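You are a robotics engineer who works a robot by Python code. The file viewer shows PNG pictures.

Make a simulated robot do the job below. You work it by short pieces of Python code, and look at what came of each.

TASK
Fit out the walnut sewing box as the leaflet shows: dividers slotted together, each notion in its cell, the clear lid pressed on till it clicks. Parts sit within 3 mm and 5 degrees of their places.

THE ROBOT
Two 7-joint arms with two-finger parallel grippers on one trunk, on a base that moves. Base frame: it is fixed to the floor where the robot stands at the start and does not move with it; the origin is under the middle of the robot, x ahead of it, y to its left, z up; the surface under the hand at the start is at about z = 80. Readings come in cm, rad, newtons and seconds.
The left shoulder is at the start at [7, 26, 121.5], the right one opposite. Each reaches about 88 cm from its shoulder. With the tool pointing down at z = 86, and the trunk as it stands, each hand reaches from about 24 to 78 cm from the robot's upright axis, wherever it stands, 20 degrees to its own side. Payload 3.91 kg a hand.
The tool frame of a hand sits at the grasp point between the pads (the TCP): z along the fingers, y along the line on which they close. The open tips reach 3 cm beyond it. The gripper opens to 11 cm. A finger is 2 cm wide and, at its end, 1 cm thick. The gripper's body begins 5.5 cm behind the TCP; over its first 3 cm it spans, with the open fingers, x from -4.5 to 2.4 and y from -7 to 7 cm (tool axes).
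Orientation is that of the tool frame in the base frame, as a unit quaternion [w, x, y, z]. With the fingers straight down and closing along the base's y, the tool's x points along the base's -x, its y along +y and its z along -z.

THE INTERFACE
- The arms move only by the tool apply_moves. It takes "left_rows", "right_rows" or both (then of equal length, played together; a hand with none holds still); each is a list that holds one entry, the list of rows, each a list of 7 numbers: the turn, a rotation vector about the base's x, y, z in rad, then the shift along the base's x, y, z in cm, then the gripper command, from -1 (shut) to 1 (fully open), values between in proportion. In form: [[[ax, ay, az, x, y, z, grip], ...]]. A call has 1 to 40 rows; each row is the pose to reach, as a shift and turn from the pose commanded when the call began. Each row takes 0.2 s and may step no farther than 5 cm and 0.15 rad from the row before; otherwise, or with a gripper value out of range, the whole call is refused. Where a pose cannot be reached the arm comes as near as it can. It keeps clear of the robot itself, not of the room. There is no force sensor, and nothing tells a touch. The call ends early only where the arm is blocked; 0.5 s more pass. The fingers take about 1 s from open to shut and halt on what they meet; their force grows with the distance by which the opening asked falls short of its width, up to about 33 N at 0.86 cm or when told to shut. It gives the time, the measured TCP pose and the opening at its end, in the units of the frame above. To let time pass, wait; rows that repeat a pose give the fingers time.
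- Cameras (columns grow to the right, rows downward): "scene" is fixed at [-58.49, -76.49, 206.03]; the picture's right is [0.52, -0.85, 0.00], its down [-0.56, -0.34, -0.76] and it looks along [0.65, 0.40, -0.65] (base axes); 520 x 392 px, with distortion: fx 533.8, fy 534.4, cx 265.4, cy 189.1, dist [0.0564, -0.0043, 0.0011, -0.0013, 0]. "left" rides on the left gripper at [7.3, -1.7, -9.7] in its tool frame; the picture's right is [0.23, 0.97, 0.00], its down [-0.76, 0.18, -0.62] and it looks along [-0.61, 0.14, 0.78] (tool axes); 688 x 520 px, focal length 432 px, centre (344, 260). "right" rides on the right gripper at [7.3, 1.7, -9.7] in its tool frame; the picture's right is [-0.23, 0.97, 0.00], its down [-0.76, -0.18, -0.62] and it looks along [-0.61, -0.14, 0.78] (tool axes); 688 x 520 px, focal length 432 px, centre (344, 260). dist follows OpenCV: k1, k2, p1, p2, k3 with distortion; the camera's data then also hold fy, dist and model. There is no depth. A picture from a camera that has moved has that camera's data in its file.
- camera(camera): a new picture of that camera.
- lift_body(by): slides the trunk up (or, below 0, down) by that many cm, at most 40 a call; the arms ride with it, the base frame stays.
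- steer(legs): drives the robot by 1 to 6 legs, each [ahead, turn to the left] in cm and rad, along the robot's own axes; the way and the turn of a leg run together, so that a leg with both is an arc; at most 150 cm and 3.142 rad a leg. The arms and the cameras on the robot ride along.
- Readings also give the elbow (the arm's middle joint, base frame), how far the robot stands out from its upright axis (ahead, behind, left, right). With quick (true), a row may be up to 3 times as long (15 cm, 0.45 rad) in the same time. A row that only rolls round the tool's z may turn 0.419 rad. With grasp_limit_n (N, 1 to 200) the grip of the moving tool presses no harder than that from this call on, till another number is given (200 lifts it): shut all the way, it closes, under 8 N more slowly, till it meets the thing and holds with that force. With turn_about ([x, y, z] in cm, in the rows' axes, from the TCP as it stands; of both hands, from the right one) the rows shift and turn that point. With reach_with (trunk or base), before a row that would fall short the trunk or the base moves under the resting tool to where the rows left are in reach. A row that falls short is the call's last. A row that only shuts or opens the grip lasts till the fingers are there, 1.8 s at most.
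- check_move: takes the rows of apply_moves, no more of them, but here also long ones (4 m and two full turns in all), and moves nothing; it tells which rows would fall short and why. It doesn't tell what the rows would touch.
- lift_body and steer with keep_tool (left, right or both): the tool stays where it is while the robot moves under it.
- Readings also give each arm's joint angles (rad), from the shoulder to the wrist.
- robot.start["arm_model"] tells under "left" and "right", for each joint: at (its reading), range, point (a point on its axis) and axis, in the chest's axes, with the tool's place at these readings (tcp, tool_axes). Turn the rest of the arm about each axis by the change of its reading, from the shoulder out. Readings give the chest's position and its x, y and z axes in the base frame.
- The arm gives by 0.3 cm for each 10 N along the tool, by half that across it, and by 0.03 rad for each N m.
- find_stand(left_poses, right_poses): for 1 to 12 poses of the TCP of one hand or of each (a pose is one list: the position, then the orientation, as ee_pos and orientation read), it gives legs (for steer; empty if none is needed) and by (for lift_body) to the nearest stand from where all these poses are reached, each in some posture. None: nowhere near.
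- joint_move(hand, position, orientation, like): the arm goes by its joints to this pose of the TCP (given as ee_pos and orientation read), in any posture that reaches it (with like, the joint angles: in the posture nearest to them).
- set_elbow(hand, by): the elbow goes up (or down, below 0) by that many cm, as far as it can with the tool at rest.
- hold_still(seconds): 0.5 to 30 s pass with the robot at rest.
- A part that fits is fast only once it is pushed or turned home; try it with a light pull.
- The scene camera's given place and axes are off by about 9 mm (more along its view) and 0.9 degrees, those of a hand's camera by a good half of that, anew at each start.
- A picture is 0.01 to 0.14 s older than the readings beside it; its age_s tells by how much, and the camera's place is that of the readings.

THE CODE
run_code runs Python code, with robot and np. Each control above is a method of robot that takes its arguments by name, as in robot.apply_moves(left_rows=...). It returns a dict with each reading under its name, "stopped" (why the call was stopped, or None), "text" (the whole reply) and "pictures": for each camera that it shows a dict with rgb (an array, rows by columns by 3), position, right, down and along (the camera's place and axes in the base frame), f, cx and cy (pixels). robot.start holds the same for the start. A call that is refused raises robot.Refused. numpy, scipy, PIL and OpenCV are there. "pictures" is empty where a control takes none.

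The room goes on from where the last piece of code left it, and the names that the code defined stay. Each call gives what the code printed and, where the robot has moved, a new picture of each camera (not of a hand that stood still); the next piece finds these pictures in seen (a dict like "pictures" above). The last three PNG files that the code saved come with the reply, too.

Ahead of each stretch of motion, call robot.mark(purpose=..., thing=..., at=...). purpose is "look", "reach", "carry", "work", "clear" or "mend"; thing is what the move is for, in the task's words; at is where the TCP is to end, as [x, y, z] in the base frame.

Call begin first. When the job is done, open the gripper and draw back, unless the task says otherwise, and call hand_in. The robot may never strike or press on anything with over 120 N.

Request:
begin()

```text
The code runs in /workdir/runs/start0.
time_s: 0.0
left_ee_pos: [57.74, 26.1, 110.66]
left_orientation: [0.0, 0.0, 1.0, 0.0]
left_grip_width: 11.03
left_joint angles: [2.082, 0.468, -1.972, 1.48, -1.459, 0.464, 2.519]
left_elbow: [38.16, 40.35, 137.55]
right_ee_pos: [57.11, -31.22, 102.98]
right_orientation: [0.0, 0.001, 1.0, 0.0]
right_grip_width: 10.97
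right_joint angles: [1.901, 0.618, -1.887, 1.534, -1.459, 0.271, 2.461]
right_elbow: [38.0, -45.18, 130.95]
trunk travel left (down, up): [-72.5, 21.5]
robot x, y, heading: [-0.25, 0.06, 0.002]
stands out: [63.0, 28.4, 48.6, 53.5]
chest position: [0.01, 0.0, 121.42]
chest axes: [[1.0, 0.0, -0.0002], [0.0, 1.0, 0.0], [0.0002, 0.0, 1.0]]
at 0 s; pictures: scene, right, left
```

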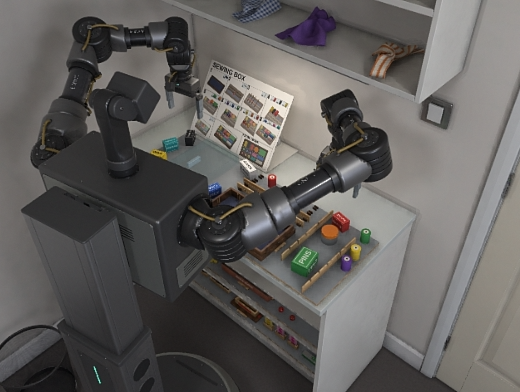

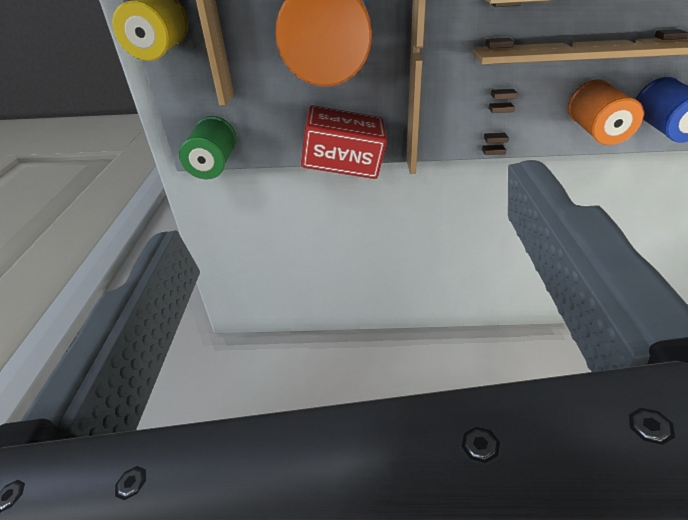

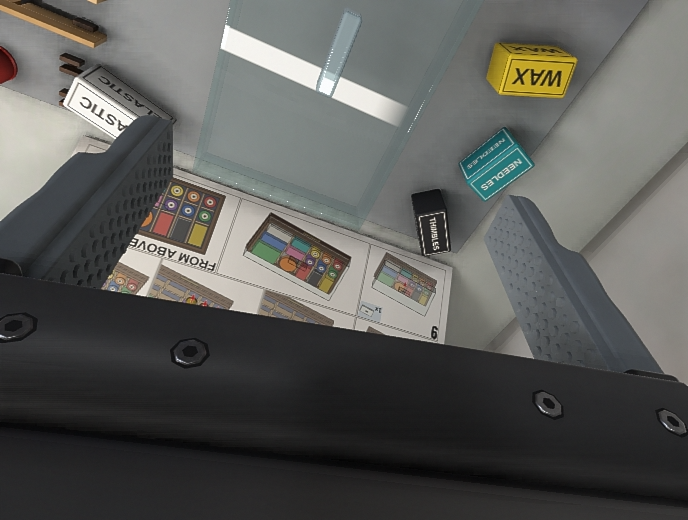

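```python
import numpy as np, cv2, json
from PIL import Image
st=robot.start
print(st.keys())
for k,v in st.items():
    if k not in('pictures','text'): print(k, v)
for c,p in st['pictures'].items():
    print(c,{k:(v if k!='rgb' else v.shape) for k,v in p.items()})
im=st['pictures']['scene']['rgb']
Image.fromarray(im[40:330,120:430]).resize((310*4,290*4),Image.LANCZOS).save('s0.png')
Image.fromarray(im[50:180,185:305]).resize((120*9,130*9),Image.LANCZOS).save('s1.png')
```

```text
dict_keys(['stopped', 'text', 'time_s', 'left_ee_pos', 'left_orientation', 'left_grip_width', 'left_joint angles', 'left_elbow', 'right_ee_pos', 'right_orientation', 'right_grip_width', 'right_joint angles', 'right_elbow', 'trunk travel left (down, up)', 'robot x, y, heading', 'stands out', 'chest position', 'chest axes', 'pictures', 'arm_model'])
stopped None
time_s 0.0
left_ee_pos [57.74, 26.1, 110.66]
left_orientation [0.0, 0.0, 1.0, 0.0]
left_grip_width 11.03
left_joint angles [2.082, 0.468, -1.972, 1.48, -1.459, 0.464, 2.519]
left_elbow [38.16, 40.35, 137.55]
right_ee_pos [57.11, -31.22, 102.98]
right_orientation [0.0, 0.001, 1.0, 0.0]
right_grip_width 10.97
right_joint angles [1.901, 0.618, -1.887, 1.534, -1.459, 0.271, 2.461]
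right_elbow [38.0, -45.18, 130.95]
trunk travel left (down, up) [-72.5, 21.5]
robot x, y, heading [-0.25, 0.06, 0.002]
stands out [63.0, 28.4, 48.6, 53.5]
chest position [0.01, 0.0, 121.42]
chest axes [[1.0, 0.0, -0.0002], [0.0, 1.0, 0.0], [0.0002, 0.0, 1.0]]
arm_model {'left': {'at': [2.08148, 0.46688, -1.97275, 1.48056, -1.45997, 0.46356, 2.51799], 'range': [[-1.15192, 2.96706], [-0.40143, 2.56563], [-2.56563, 2.56563], [0.03491, 2.51327], [-1.46608, 1.46608], [-2.00713, 2.00713], [-3.00197, 3.00197]], 'point': [[6.97, 18.78, 0.01], [6.97, 26.02, 0.01], [15.82, 31.13, 4.96], [38.16, 40.51, 16.1], [54.82, 24.07, 15.19], [57.63, 26.1, 8.26], [57.63, 26.1, 2.76]], 'axis': [[0.0, -1.0, 0.0], [-0.4889, 0.0, 0.8723], [-0.7789, -0.4502, -0.4366], [0.2964, 0.3493, -0.8889], [-0.726, -0.5224, -0.4473], [-0.584, 0.8118, -0.0002], [-0.0003, 0.0001, 1.0]], 'slides': [False, False, False, False, False, False, False], 'tcp': [57.64, 26.09, -10.74], 'tool_axes': [[-1.0, 0.0, -0.0003], [0.0, 1.0, -0.0001], [0.0003, -0.0001, -1.0]]}, 'right': {'at': [1.89997, 0.6182, -1.8874, 1.53484, -1.45997, 0.27088, 2.46022], 'range': [[-1.15192, 2.96706], [-0.40143, 2.56563], [-2.56563, 2.56563], [0.03491, 2.51327], [-1.46608, 1.46608], [-2.00713, 2.00713], [-3.00197, 3.00197]], 'point': [[6.97, -18.78, 0.01], [6.97, -26.01, 0.01], [15.73, -32.59, 3.0], [38.08, -45.54, 9.62], [55.47, -29.94, 7.97], [57.08, -31.25, 0.5], [57.08, -31.26, -5.0]], 'axis': [[0.0, -1.0, 0.0], [0.3234, 0.0, -0.9462], [0.7711, -0.5795, 0.2636], [-0.1366, 0.2538, 0.9576], [0.7483, -0.607, 0.2676], [0.6301, 0.7765, -0.0003], [-0.0002, -0.0002, -1.0]], 'slides': [False, False, False, False, False, False, False], 'tcp': [57.07, -31.26, -18.5], 'tool_axes': [[-1.0, 0.0003, 0.0002], [0.0003, 1.0, -0.0002], [-0.0002, -0.0002, -1.0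]]}}
scene {'position': array([-58.49, -76.49, 206.03]), 'right': array([ 0.5219, -0.853 ,  0.    ]), 'down': array([-0.5552, -0.3397, -0.7592]), 'along': array([ 0.6476,  0.3962, -0.6509]), 'f': 533.8, 'cx': 265.4, 'cy': 189.1, 'fy': 534.4, 'dist': array([ 0.0564, -0.0043,  0.0011, -0.0013,  0.    ]), 'model': 'radial', 'age_s': 0.037, 'rgb': (392, 520, 3)}
right {'position': array([ 49.61, -29.55, 112.87]), 'right': array([0.2284, 0.9736, 0.    ]), 'down': array([ 0.7612, -0.1786,  0.6234]), 'along': array([ 0.6069, -0.1423, -0.7819]), 'f': 431.9, 'cx': 344.0, 'cy': 260.0, 'age_s': 0.02, 'rgb': (520, 688, 3)}
left {'position': array([ 50.16,  24.39, 120.34]), 'right': array([-0.2283,  0.9735,  0.    ]), 'down': array([0.7614, 0.1785, 0.6232]), 'along': array([ 0.6068,  0.1423, -0.7821]), 'f': 431.9, 'cx': 344.0, 'cy': 260.0, 'age_s': 0.032, 'rgb': (520, 688, 3)}
at 0 s; pictures: s0.png, s1.png
```

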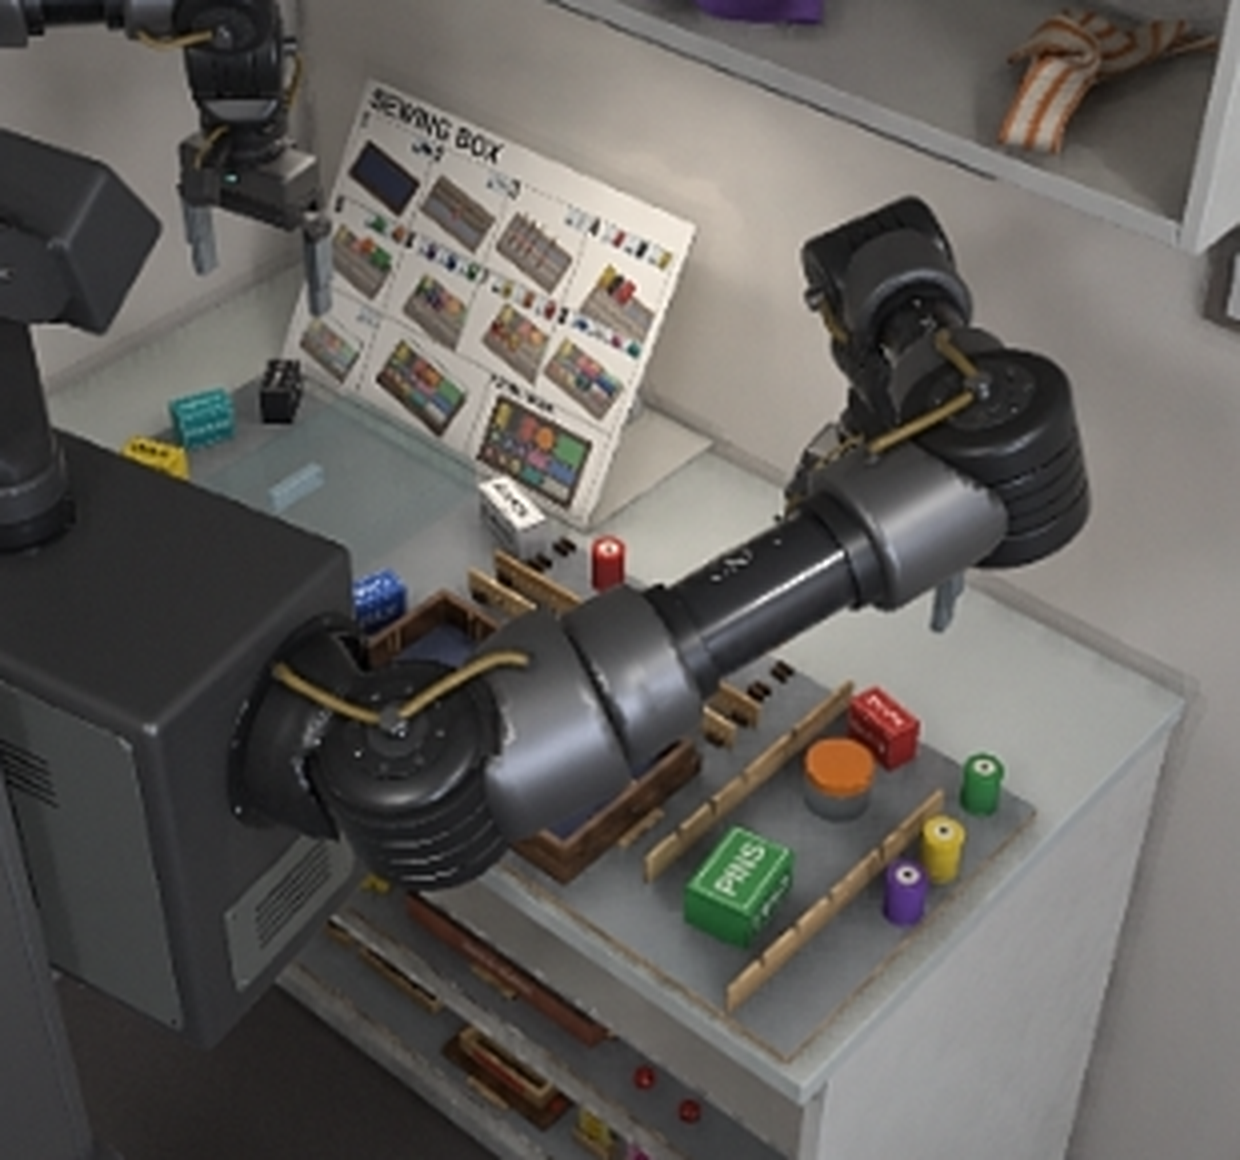

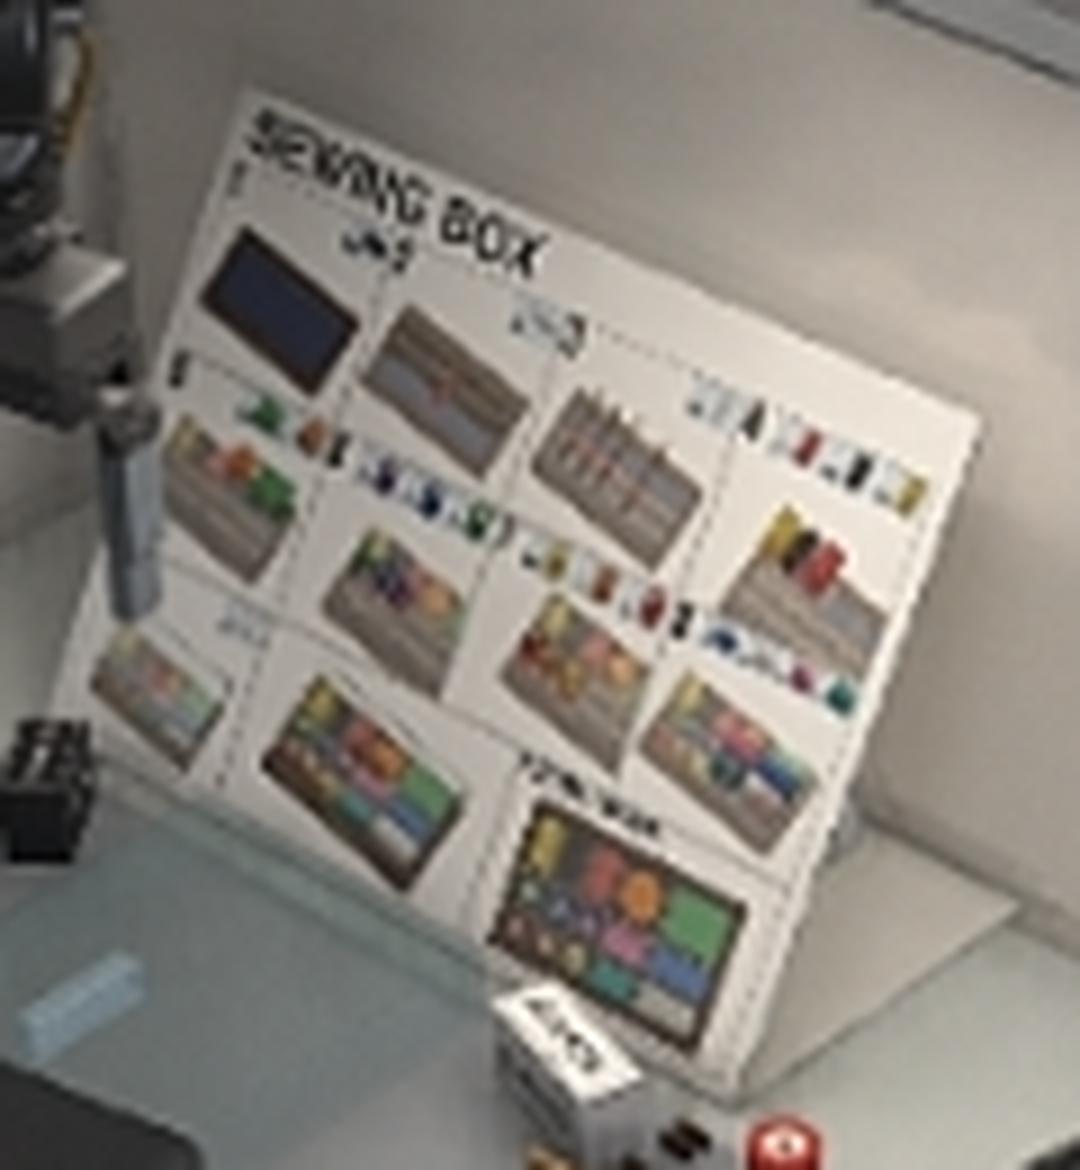

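```python
from scipy.spatial.transform import Rotation as Rot
from PIL import ImageDraw
def cam(p):
    return np.array(p['position'],float), np.array([p['right'],p['down'],p['along']],float)
def ray(p,u,v):
    o,R=cam(p)
    if 'dist' in p:
        K=np.array([[p['f'],0,p['cx']],[0,p['fy'],p['cy']],[0,0,1]])
        x,y=cv2.undistortPoints(np.array([[[u,v]]],float),K,np.array(p['dist']))[0,0]
    else:
        x,y=(u-p['cx'])/p['f'],(v-p['cy'])/p['f']
    d=R.T@np.array([x,y,1]); return o,d/np.linalg.norm(d)
def onz(p,u,v,z):
    o,d=ray(p,u,v); return o+d*(z-o[2])/d[2]
def proj(p,X):
    o,R=cam(p); X=np.asarray(X,float); c=(X-o)@R.T
    x=c[...,0]/c[...,2]; y=c[...,1]/c[...,2]
    if 'dist' in p:
        k1,k2,p1,p2,k3=p['dist']; r2=x*x+y*y; f=1+k1*r2+k2*r2*r2
        x,y=x*f+2*p1*x*y+p2*(r2+2*x*x), y*f+p1*(r2+2*y*y)+2*p2*x*y
        return np.stack([x*p['f']+p['cx'],y*p['fy']+p['cy']],-1)
    uv=np.stack([x*p['f']+p['cx'],y*p['f']+p['cy']],-1)
    uv[c[...,2]<=0]=-1e4
    return uv
def tri(obs):
    A=np.zeros((3,3));b=np.zeros(3)
    for p,u,v in obs:
        o,d=ray(p,u,v);M=np.eye(3)-np.outer(d,d);A+=M;b+=M@o
    X=np.linalg.solve(A,b)
    return X,[np.round(proj(p,X)-[u,v],1).tolist() for p,u,v in obs]
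def ortho(p,z,x0,x1,y0,y1,s=15,grid=5,name=None):
    # picture: up=+x, left=+y
    xs=x1-(np.arange(int((x1-x0)*s))+.5)/s; ys=y1-(np.arange(int((y1-y0)*s))+.5)/s
    X,Y=np.meshgrid(xs,ys,indexing='ij'); P=np.stack([X,Y,np.full_like(X,z)],-1)
    uv=proj(p,P).astype(np.float32)
    im=cv2.remap(p['rgb'],uv[...,0],uv[...,1],cv2.INTER_CUBIC)
    I=Image.fromarray(im);D=ImageDraw.Draw(I,'RGBA')
    if grid:
        for x in np.arange(np.ceil(x0/grid)*grid,x1,grid):
            r=(x1-x)*s; D.line([(0,r),(I.width,r)],fill=(255,255,0,70)); D.text((2,r),f'{x:g}',fill=(255,255,0))
        for y in np.arange(np.ceil(y0/grid)*grid,y1,grid):
            c=(y1-y)*s; D.line([(c,0),(c,I.height)],fill=(255,255,0,70)); D.text((c+2,2),f'{y:g}',fill=(255,255,0))
    if name: I.save(name)
    return I
def crop(p,u0,v0,u1,v1,s=4,name=None,grid=20,gain=1.0):
    im=p['rgb'][v0:v1,u0:u1]
    if gain!=1: im=(255*(im/255.)**(1/gain)).astype(np.uint8)
    I=Image.fromarray(im).resize(((u1-u0)*s,(v1-v0)*s),Image.BICUBIC);D=ImageDraw.Draw(I,'RGBA')
    if grid:
        for u in range(-(-u0//grid)*grid,u1,grid):
            c=(u-u0+.5)*s;D.line([(c,0),(c,8)],fill=(255,255,0,255));D.text((c+2,8),str(u),fill=(255,255,0))
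        for v in range(-(-v0//grid)*grid,v1,grid):
            c=(v-v0+.5)*s;D.line([(0,c),(8,c)],fill=(255,255,0,255));D.text((10,c-4),str(v),fill=(255,255,0))
    if name:I.save(name)
    return I
P0=st['pictures']
ortho(P0['scene'],80,20,100,-55,60,10,name='a.png')
A=np.array(ortho(P0['left'],80,45,90,-55,60,12));B=np.array(ortho(P0['right'],80,45,90,-55,60,12))
A[:,750:]=B[:,750:]
Image.fromarray(A).save('b.png')
# leaflet corners, green spool
print(tri([(P0['scene'],366,231.5),(P0['right'],201,159)]))
print(tri([(P0['scene'],356,247.5),(P0['right'],140,32)]))
```

```text
(array([ 59.52751964, -41.44831242,  86.59731356]), [[0.3, -0.2], [0.5, -1.5]])
(array([ 51.83913809, -41.55511602,  86.34711497]), [[0.4, -0.2], [1.1, -2.4]])
at 0 s; pictures: a.png, b.png
```

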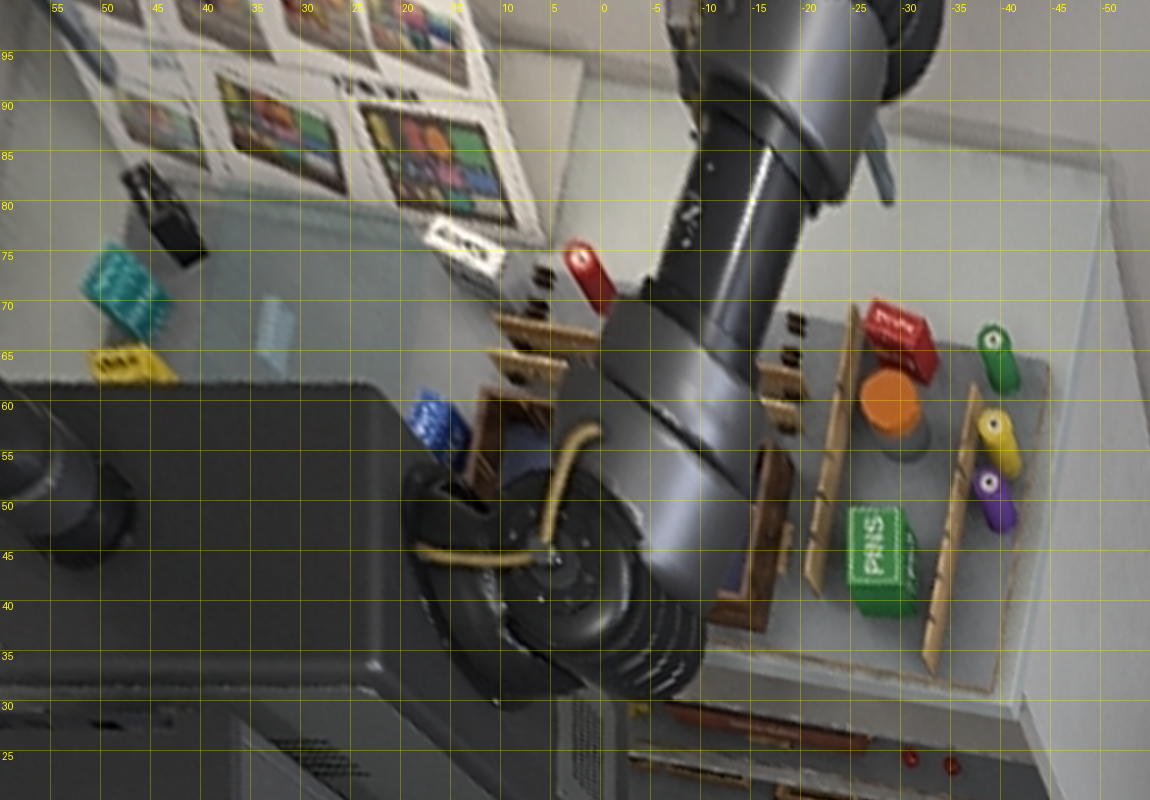

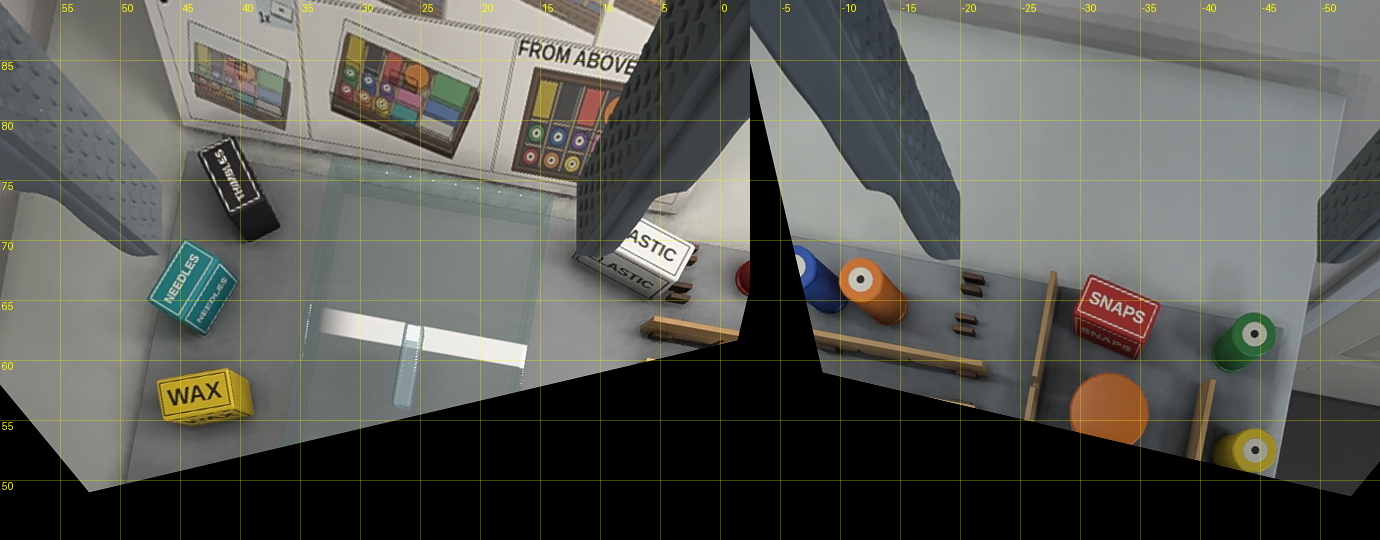

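```python
sc=P0['scene']
crop(sc,200,0,520,160,4,'a.png')
def onplane(p,u,v,X0,n):
    o,d=ray(p,u,v);n=np.array(n,float);return o+d*((np.array(X0)-o)@n)/(d@n)
n=np.array([np.cos(np.radians(-9)),np.sin(np.radians(-9)),0])
for uv in [(468,73),(465,75)]:
    X=onplane(sc,*uv,[84,-52,80],n);print(X, onz(sc,417,103,X[2]), onz(sc,258,37,X[2]))
# leaflet
for uv in [(213,60),(294,95),(267,171),(188,135)]:
    print(uv,[np.round(onz(sc,*uv,z),1) for z in (80,100,105,110)])
```

```text
[ 83.58502573 -54.62004443 134.19214639] [ 61.57436155 -48.04427623 134.19214639] [ 73.09799339   6.66607897 134.19214639]
[ 83.68559076 -53.98510179 133.36359345] [ 62.95914234 -47.7161931  133.36359345] [ 74.61568377   7.6251724  133.36359345]
(213, 60) [array([138.1,  74.7,  80. ]), array([106.9,  50.7, 100. ]), array([ 99.1,  44.7, 105. ]), array([ 91.3,  38.7, 110. ])]
(294, 95) [array([129.9,  23.5,  80. ]), array([100. ,   7.6, 100. ]), array([ 92.5,   3.6, 105. ]), array([ 85. ,  -0.3, 110. ])]
(267, 171) [array([76.2,  5.2, 80. ]), array([ 54.8,  -7.8, 100. ]), array([ 49.5, -11. , 105. ]), array([ 44.1, -14.3, 110. ])]
(188, 135) [array([79.4, 45.1, 80. ]), array([ 57.5,  25.8, 100. ]), array([ 52.,  21., 105.]), array([ 46.6,  16.2, 110. ])]
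at 0 s; pictures: a.png
```

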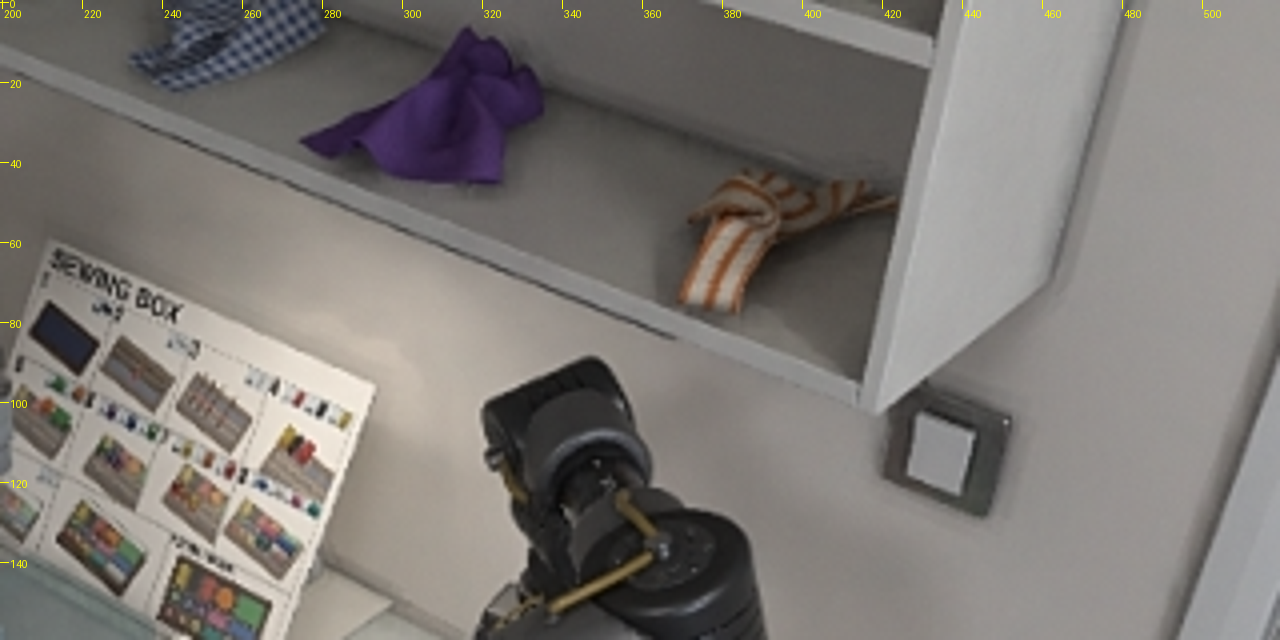

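```python
R0=Rot.from_matrix(np.diag([-1.,1,-1]))
def q2R(q): return Rot.from_quat([q[1],q[2],q[3],q[0]])
def R2q(R): x=R.as_quat(); return [x[3],x[0],x[1],x[2]]
def Ry(yaw,tx=0,ty=0):
    # yaw in deg about base z; tx,ty lean about tool's x,y
    return Rot.from_euler('z',yaw,degrees=True)*R0*Rot.from_euler('xy',[tx,ty],degrees=True)
CMD={h:dict(p=np.array(st[h+'_ee_pos'],float),R=q2R(st[h+'_orientation']),g=1.0) for h in('left','right')}
LAST=dict(st)
def g_of(w): return float(np.clip(w/11*2-1,-1,1))
def path(h,wps,v=4.0,w=0.13,ease=True):
    """wps: list of (p,R,g[,vmax]); returns absolute poses, one per row"""
    from scipy.spatial.transform import Slerp
    p,R,g=CMD[h]['p'],CMD[h]['R'],CMD[h]['g']
    out=[]
    for k,wp in enumerate(wps):
        p1=p if wp[0] is None else np.array(wp[0],float); R1=R if wp[1] is None else wp[1]; g1=g if wp[2] is None else wp[2]
        vv=wp[3] if len(wp)>3 else v
        rv=(R1*R.inv()).as_rotvec()
        n=max(1,int(np.ceil(max(np.linalg.norm(p1-p)/vv,np.linalg.norm(rv)/w)-1e-6)))
        for i in range(1,n+1):
            t=i/n; out.append((p+(p1-p)*t,Rot.from_rotvec(rv*t)*R,g+(g1-g)*t))
        p,R,g=p1,R1,g1
    return out
def rows_of(h,poses):
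    p0,Rr=CMD[h]['p'],CMD[h]['R']
    return [[*map(float,(R*Rr.inv()).as_rotvec()),*map(float,p-p0),float(g)] for p,R,g in poses]
def yaw_of(R):
    M=(R*R0.inv()).as_matrix(); return np.degrees(np.arctan2(M[1,0],M[0,0]))
def report(r,hands=('left','right')):
    for h in hands:
        R=q2R(r[h+'_orientation'])
        print(h,'pos',r[h+'_ee_pos'],'err',np.round(np.array(r[h+'_ee_pos'])-CMD[h]['p'],2),'rot err',np.round(np.degrees((R*CMD[h]['R'].inv()).as_rotvec()),2),'yaw %.1f'%yaw_of(R),'w',r[h+'_grip_width'],'q',r[h+'_joint angles'],'elbow',r[h+'_elbow'])
    print('t',r['time_s'],'stopped',r['stopped'],'chest',r['chest position'])
def play(L=None,Rr=None,check=False,**kw):
    global LAST
    n=max(len(L or []),len(Rr or []))
    P={h:list(x)+[x[-1]]*(n-len(x)) for h,x in(('left',L),('right',Rr)) if x}
    for i in range(0,n,40):
        a={h+'_rows':[rows_of(h,x[i:i+40])] for h,x in P.items()}
        if check:
            r=robot.check_move(**a); print(r['text'][:1500]); return r
        r=robot.apply_moves(**a,**kw); LAST=r
        for h,x in P.items():
            p,R,g=x[i:i+40][-1]; CMD[h]=dict(p=p.copy(),R=R,g=g)
        if r['stopped']:
            print('STOPPED',r['text']); break
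    report(r,list(P)); return r
CAMT={'left':(np.array([7.3,-1.7,-9.7]),),'right':(np.array([7.3,1.7,-9.7]),)}
for h in CAMT:
    o,Rc=cam(P0[h]);Rt=q2R(st[h+'_orientation'])
    print(h,Rt.inv().apply(o-st[h+'_ee_pos']),Rt.inv().apply(Rc))
    CAMT[h]=(Rt.inv().apply(o-st[h+'_ee_pos']),Rt.inv().apply(Rc))
def vcam(h,p,R):
    o,A=CAMT[h];A=R.apply(A)
    return dict(position=np.array(p)+R.apply(o),right=A[0],down=A[1],along=A[2],f=431.9,cx=344,cy=260)
leaf=np.array([[72,5,80],[79,45,80],[94,42.5,107],[88,2,107]])
for p,R in [([58,26,108],Ry(-20,0,36)),([58,26,108],Ry(-20,0,-36))]:
    c=vcam('left',p,R);print(R.apply([0,0,1]),c['position'],proj(c,leaf).round())
```

```text
left [ 7.58 -1.71 -9.68] [[ 0.2283  0.9735  0.    ]
 [-0.7614  0.1785 -0.6232]
 [-0.6068  0.1423  0.7821]]
right [ 7.503325    1.65499668 -9.89      ] [[-0.22645235  0.97405485  0.        ]
 [-0.76155568 -0.17707724 -0.6234    ]
 [-0.60718339 -0.14108592  0.7819    ]]
[-0.55233746  0.2010344  -0.80901699] [ 56.99924928  24.54449948 120.28669672] [[  97.  436.]
 [ 521.  416.]
 [ 857. 1033.]
 [-294. 1393.]]
[ 0.55233746 -0.2010344  -0.80901699] [ 46.30599597  28.4365254  111.37587229] [[175. -20.]
 [649.  36.]
 [562. 370.]
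 [167. 317.]]
at 0 s; pictures: none, as the robot has not moved
```

```python
pl,Rl=[56,25,109],Ry(-20,0,-32)
c=vcam('left',pl,Rl);print(c['position'],proj(c,leaf).round())
pr,Rr_=[47,-21,108],Ry(81)
c=vcam('right',pr,Rr_);print(c['position'],proj(c,np.array([[37,-17,80],[41,13,80],[61,12,80],[56,-19,80],[68,-20,80],[72,8,80],[40,-22,80],[67,-27,80]])).round())
L=path('left',[(pl,Rl,1)],w=0.08);Rp=path('right',[(pr,Rr_,1)],w=0.13)
play(L,Rp,check=True);
```

```text
[ 44.55434453  27.34613391 113.19231755] [[198.  22.]
 [632.  70.]
 [566. 383.]
 [182. 336.]]
[ 44.19160045 -28.1520481  117.89      ] [[480.  38.]
 [495. 303.]
 [340. 339.]
 [258. 105.]
 [138. 144.]
 [252. 341.]
 [427. -14.]
 [ 93.  65.]]
every row is in reach
at 0 s; pictures: scene
```

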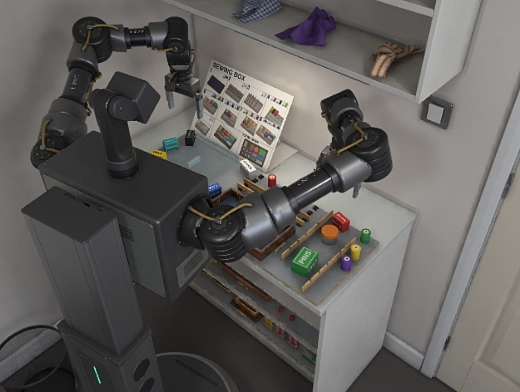

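```python
robot.mark(purpose='look',thing='leaflet, sewing box and dividers',at=[56,25,109])
L=path('left',[([56,25,109],Ry(-20,0,-33),1)],w=0.06);Rp=path('right',[([47,-23,109],Ry(81),1)],w=0.13)
r=play(L,Rp)
```

```text
left pos [55.95, 25.03, 109.14] err [-0.05  0.03  0.14] rot err [ 0.01 -0.04  0.06] yaw -20.0 w 11.03 q [2.1, 0.791, -1.95, 2.101, -1.054, -0.152, 2.522] elbow [32.42, 50.92, 134.76]
right pos [46.93, -23.0, 109.05] err [-0.07  0.    0.05] rot err [-0.17 -0.15  0.08] yaw 81.1 w 10.97 q [2.244, 0.538, -2.08, 2.044, -1.194, 0.443, 1.599] elbow [34.3, -43.18, 141.62]
t 2.9 stopped None chest [0.0, 0.02, 121.4]
at 3 s; pictures: scene, right, left
```

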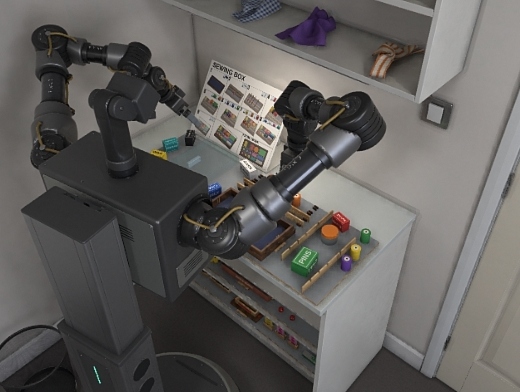

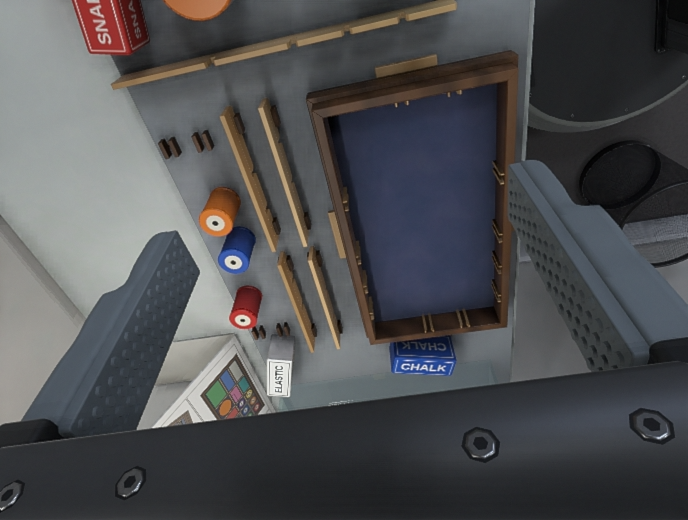

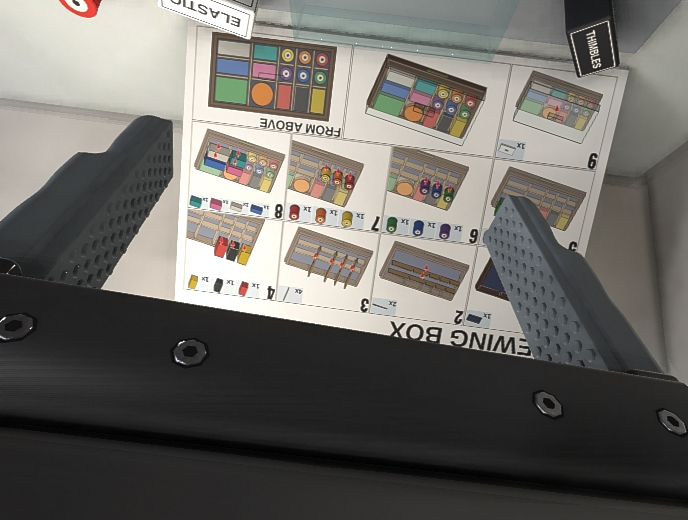

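```python
P1=dict(seen)
im=P1['left']['rgb']
src=np.float32([[600,362],[173,322],[196,27],[630,67]])
# extend: approximate corners
H=cv2.getPerspectiveTransform(np.float32([[573,375],[171,330],[196,27],[630,67]]),np.float32([[0,0],[1640,0],[1640,1200],[0,1200]]))
W=cv2.warpPerspective(im,H,(1640,1200),flags=cv2.INTER_CUBIC)
Image.fromarray(W).save('a.png')
Image.fromarray(im[25:120,200:345][::-1,::-1]).resize((145*9,95*9),Image.BICUBIC).save('b.png')
ortho(P1['right'],80.5,32,75,-32,25,26,name='c.png')
```

```text
at 3 s; pictures: a.png, b.png, c.png
```

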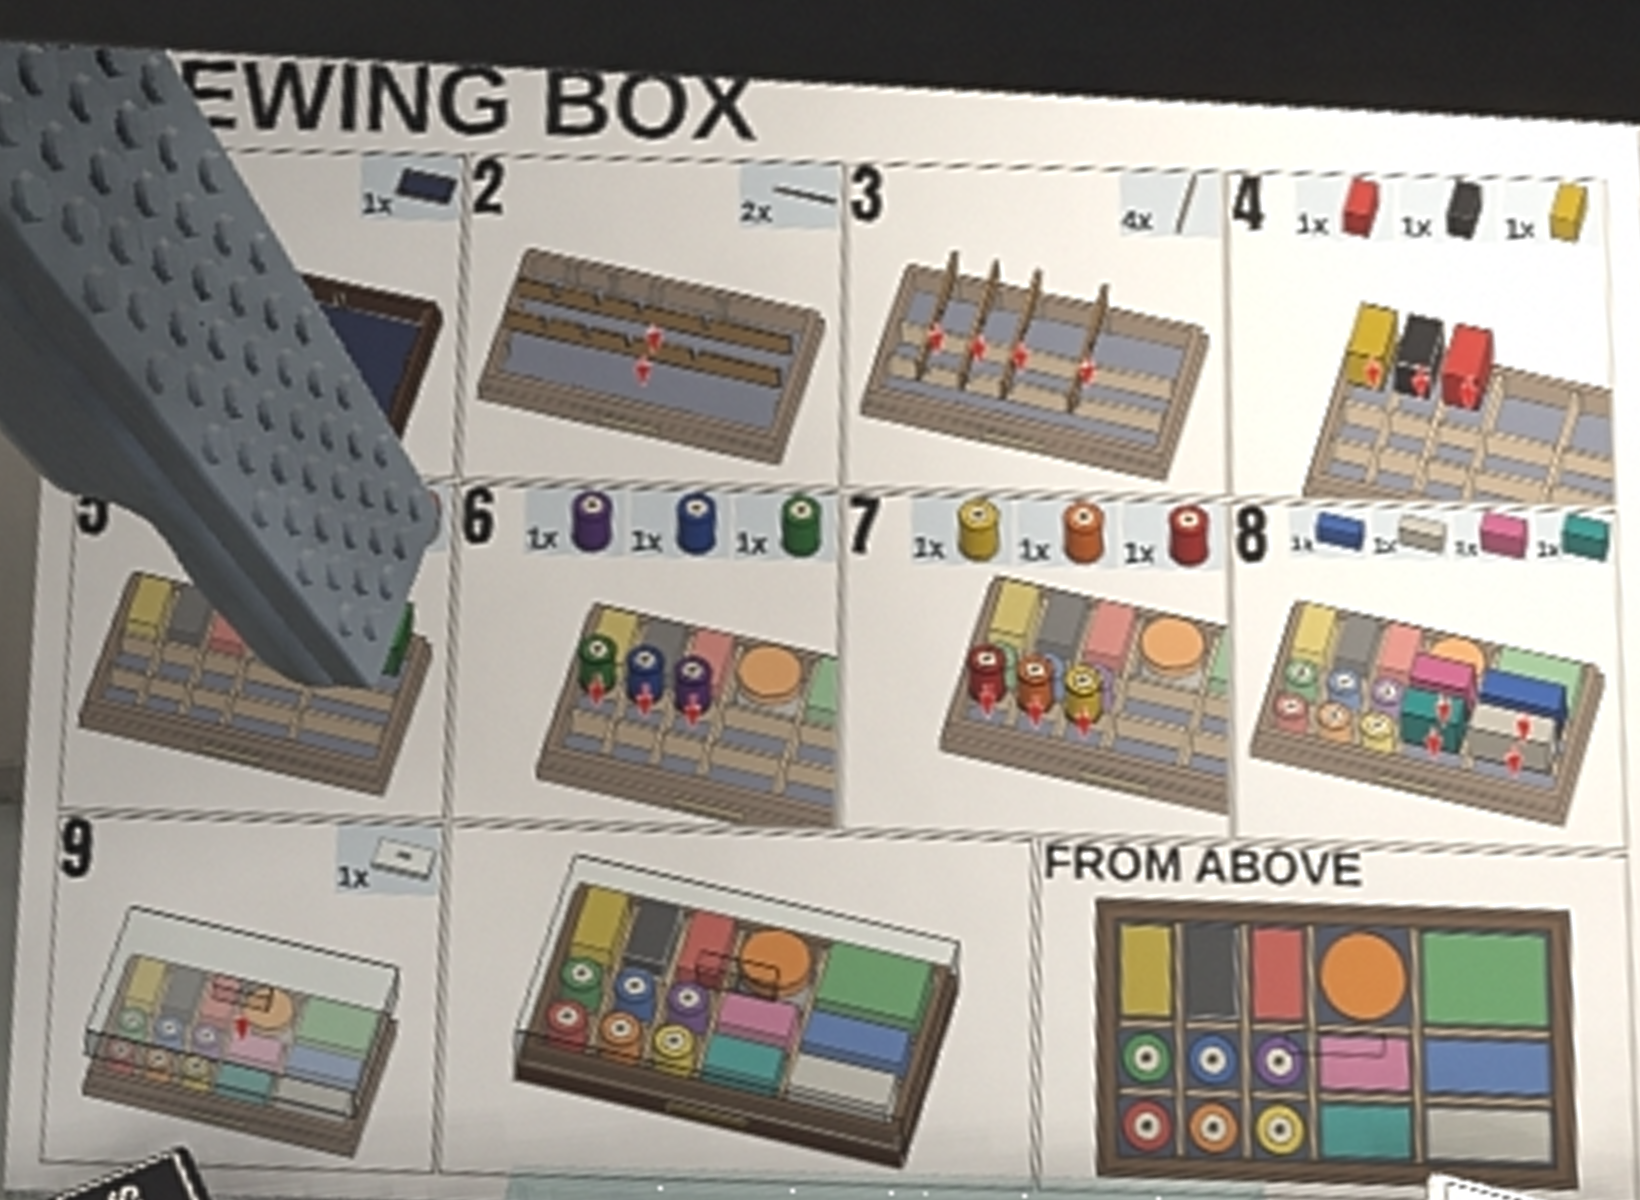

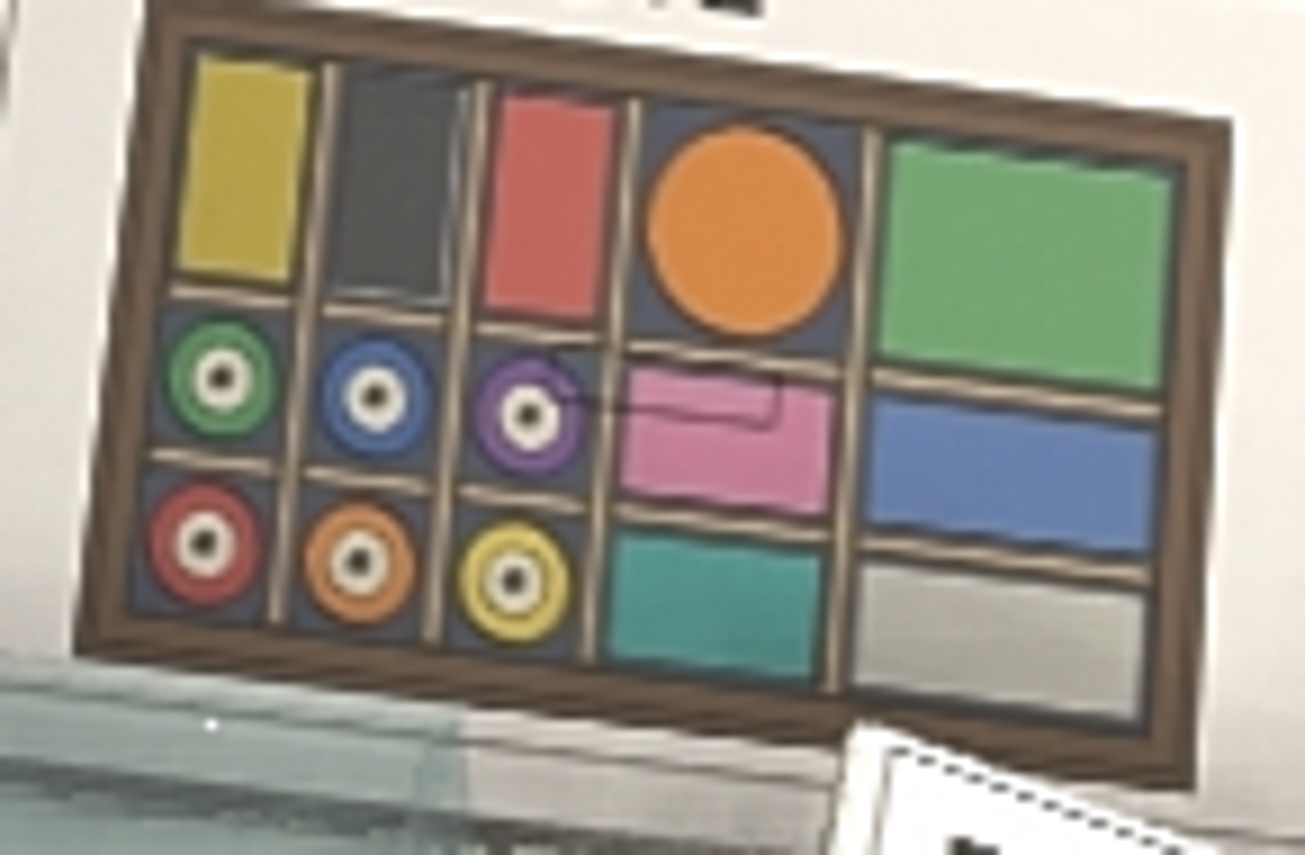

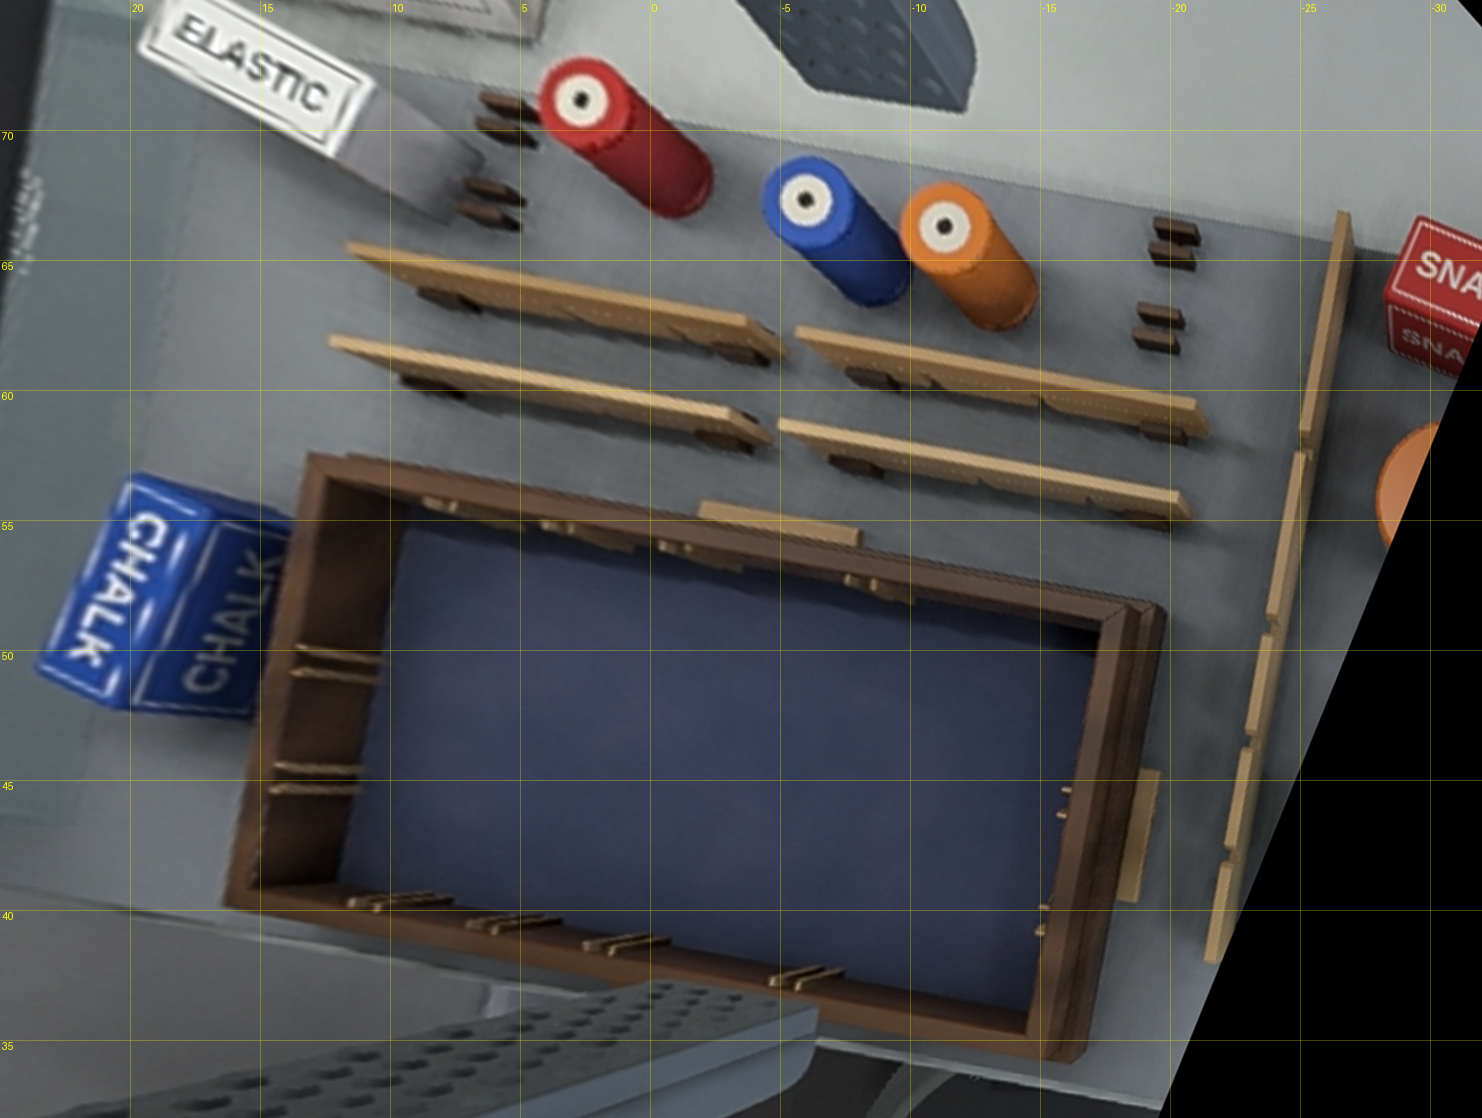

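```python
crop(P1['right'],295,40,535,200,6,'a.png',gain=1.5)
crop(P1['right'],315,200,535,380,6,'b.png',gain=1.5)
crop(P1['right'],150,80,360,360,5,'c.png',gain=1.3)
print(LAST['text'])
```

```text
time_s: 2.9
left_ee_pos: [55.95, 25.03, 109.14]
left_orientation: [0.28, 0.166, 0.944, -0.049]
left_grip_width: 11.03
left_joint angles: [2.1, 0.791, -1.95, 2.101, -1.054, -0.152, 2.522]
left_elbow: [32.42, 50.92, 134.76]
right_ee_pos: [46.93, -23.0, 109.05]
right_orientation: [0.0, -0.65, 0.76, -0.002]
right_grip_width: 10.97
right_joint angles: [2.244, 0.538, -2.08, 2.044, -1.194, 0.443, 1.599]
right_elbow: [34.3, -43.18, 141.62]
left joints allow a turn about the tool's z of: [5.585, -0.524]
right joints allow a turn about the tool's z of: [1.396, -4.538]
trunk travel left (down, up): [-72.5, 21.5]
robot x, y, heading: [-0.25, 0.06, 0.002]
stands out: [60.3, 28.4, 58.4, 50.7]
chest position: [0.0, 0.02, 121.4]
chest axes: [[1.0, 0.0, -0.0002], [0.0, 1.0, -0.0002], [0.0002, 0.0002, 1.0]]
at 3 s; pictures: a.png, b.png, c.png
```

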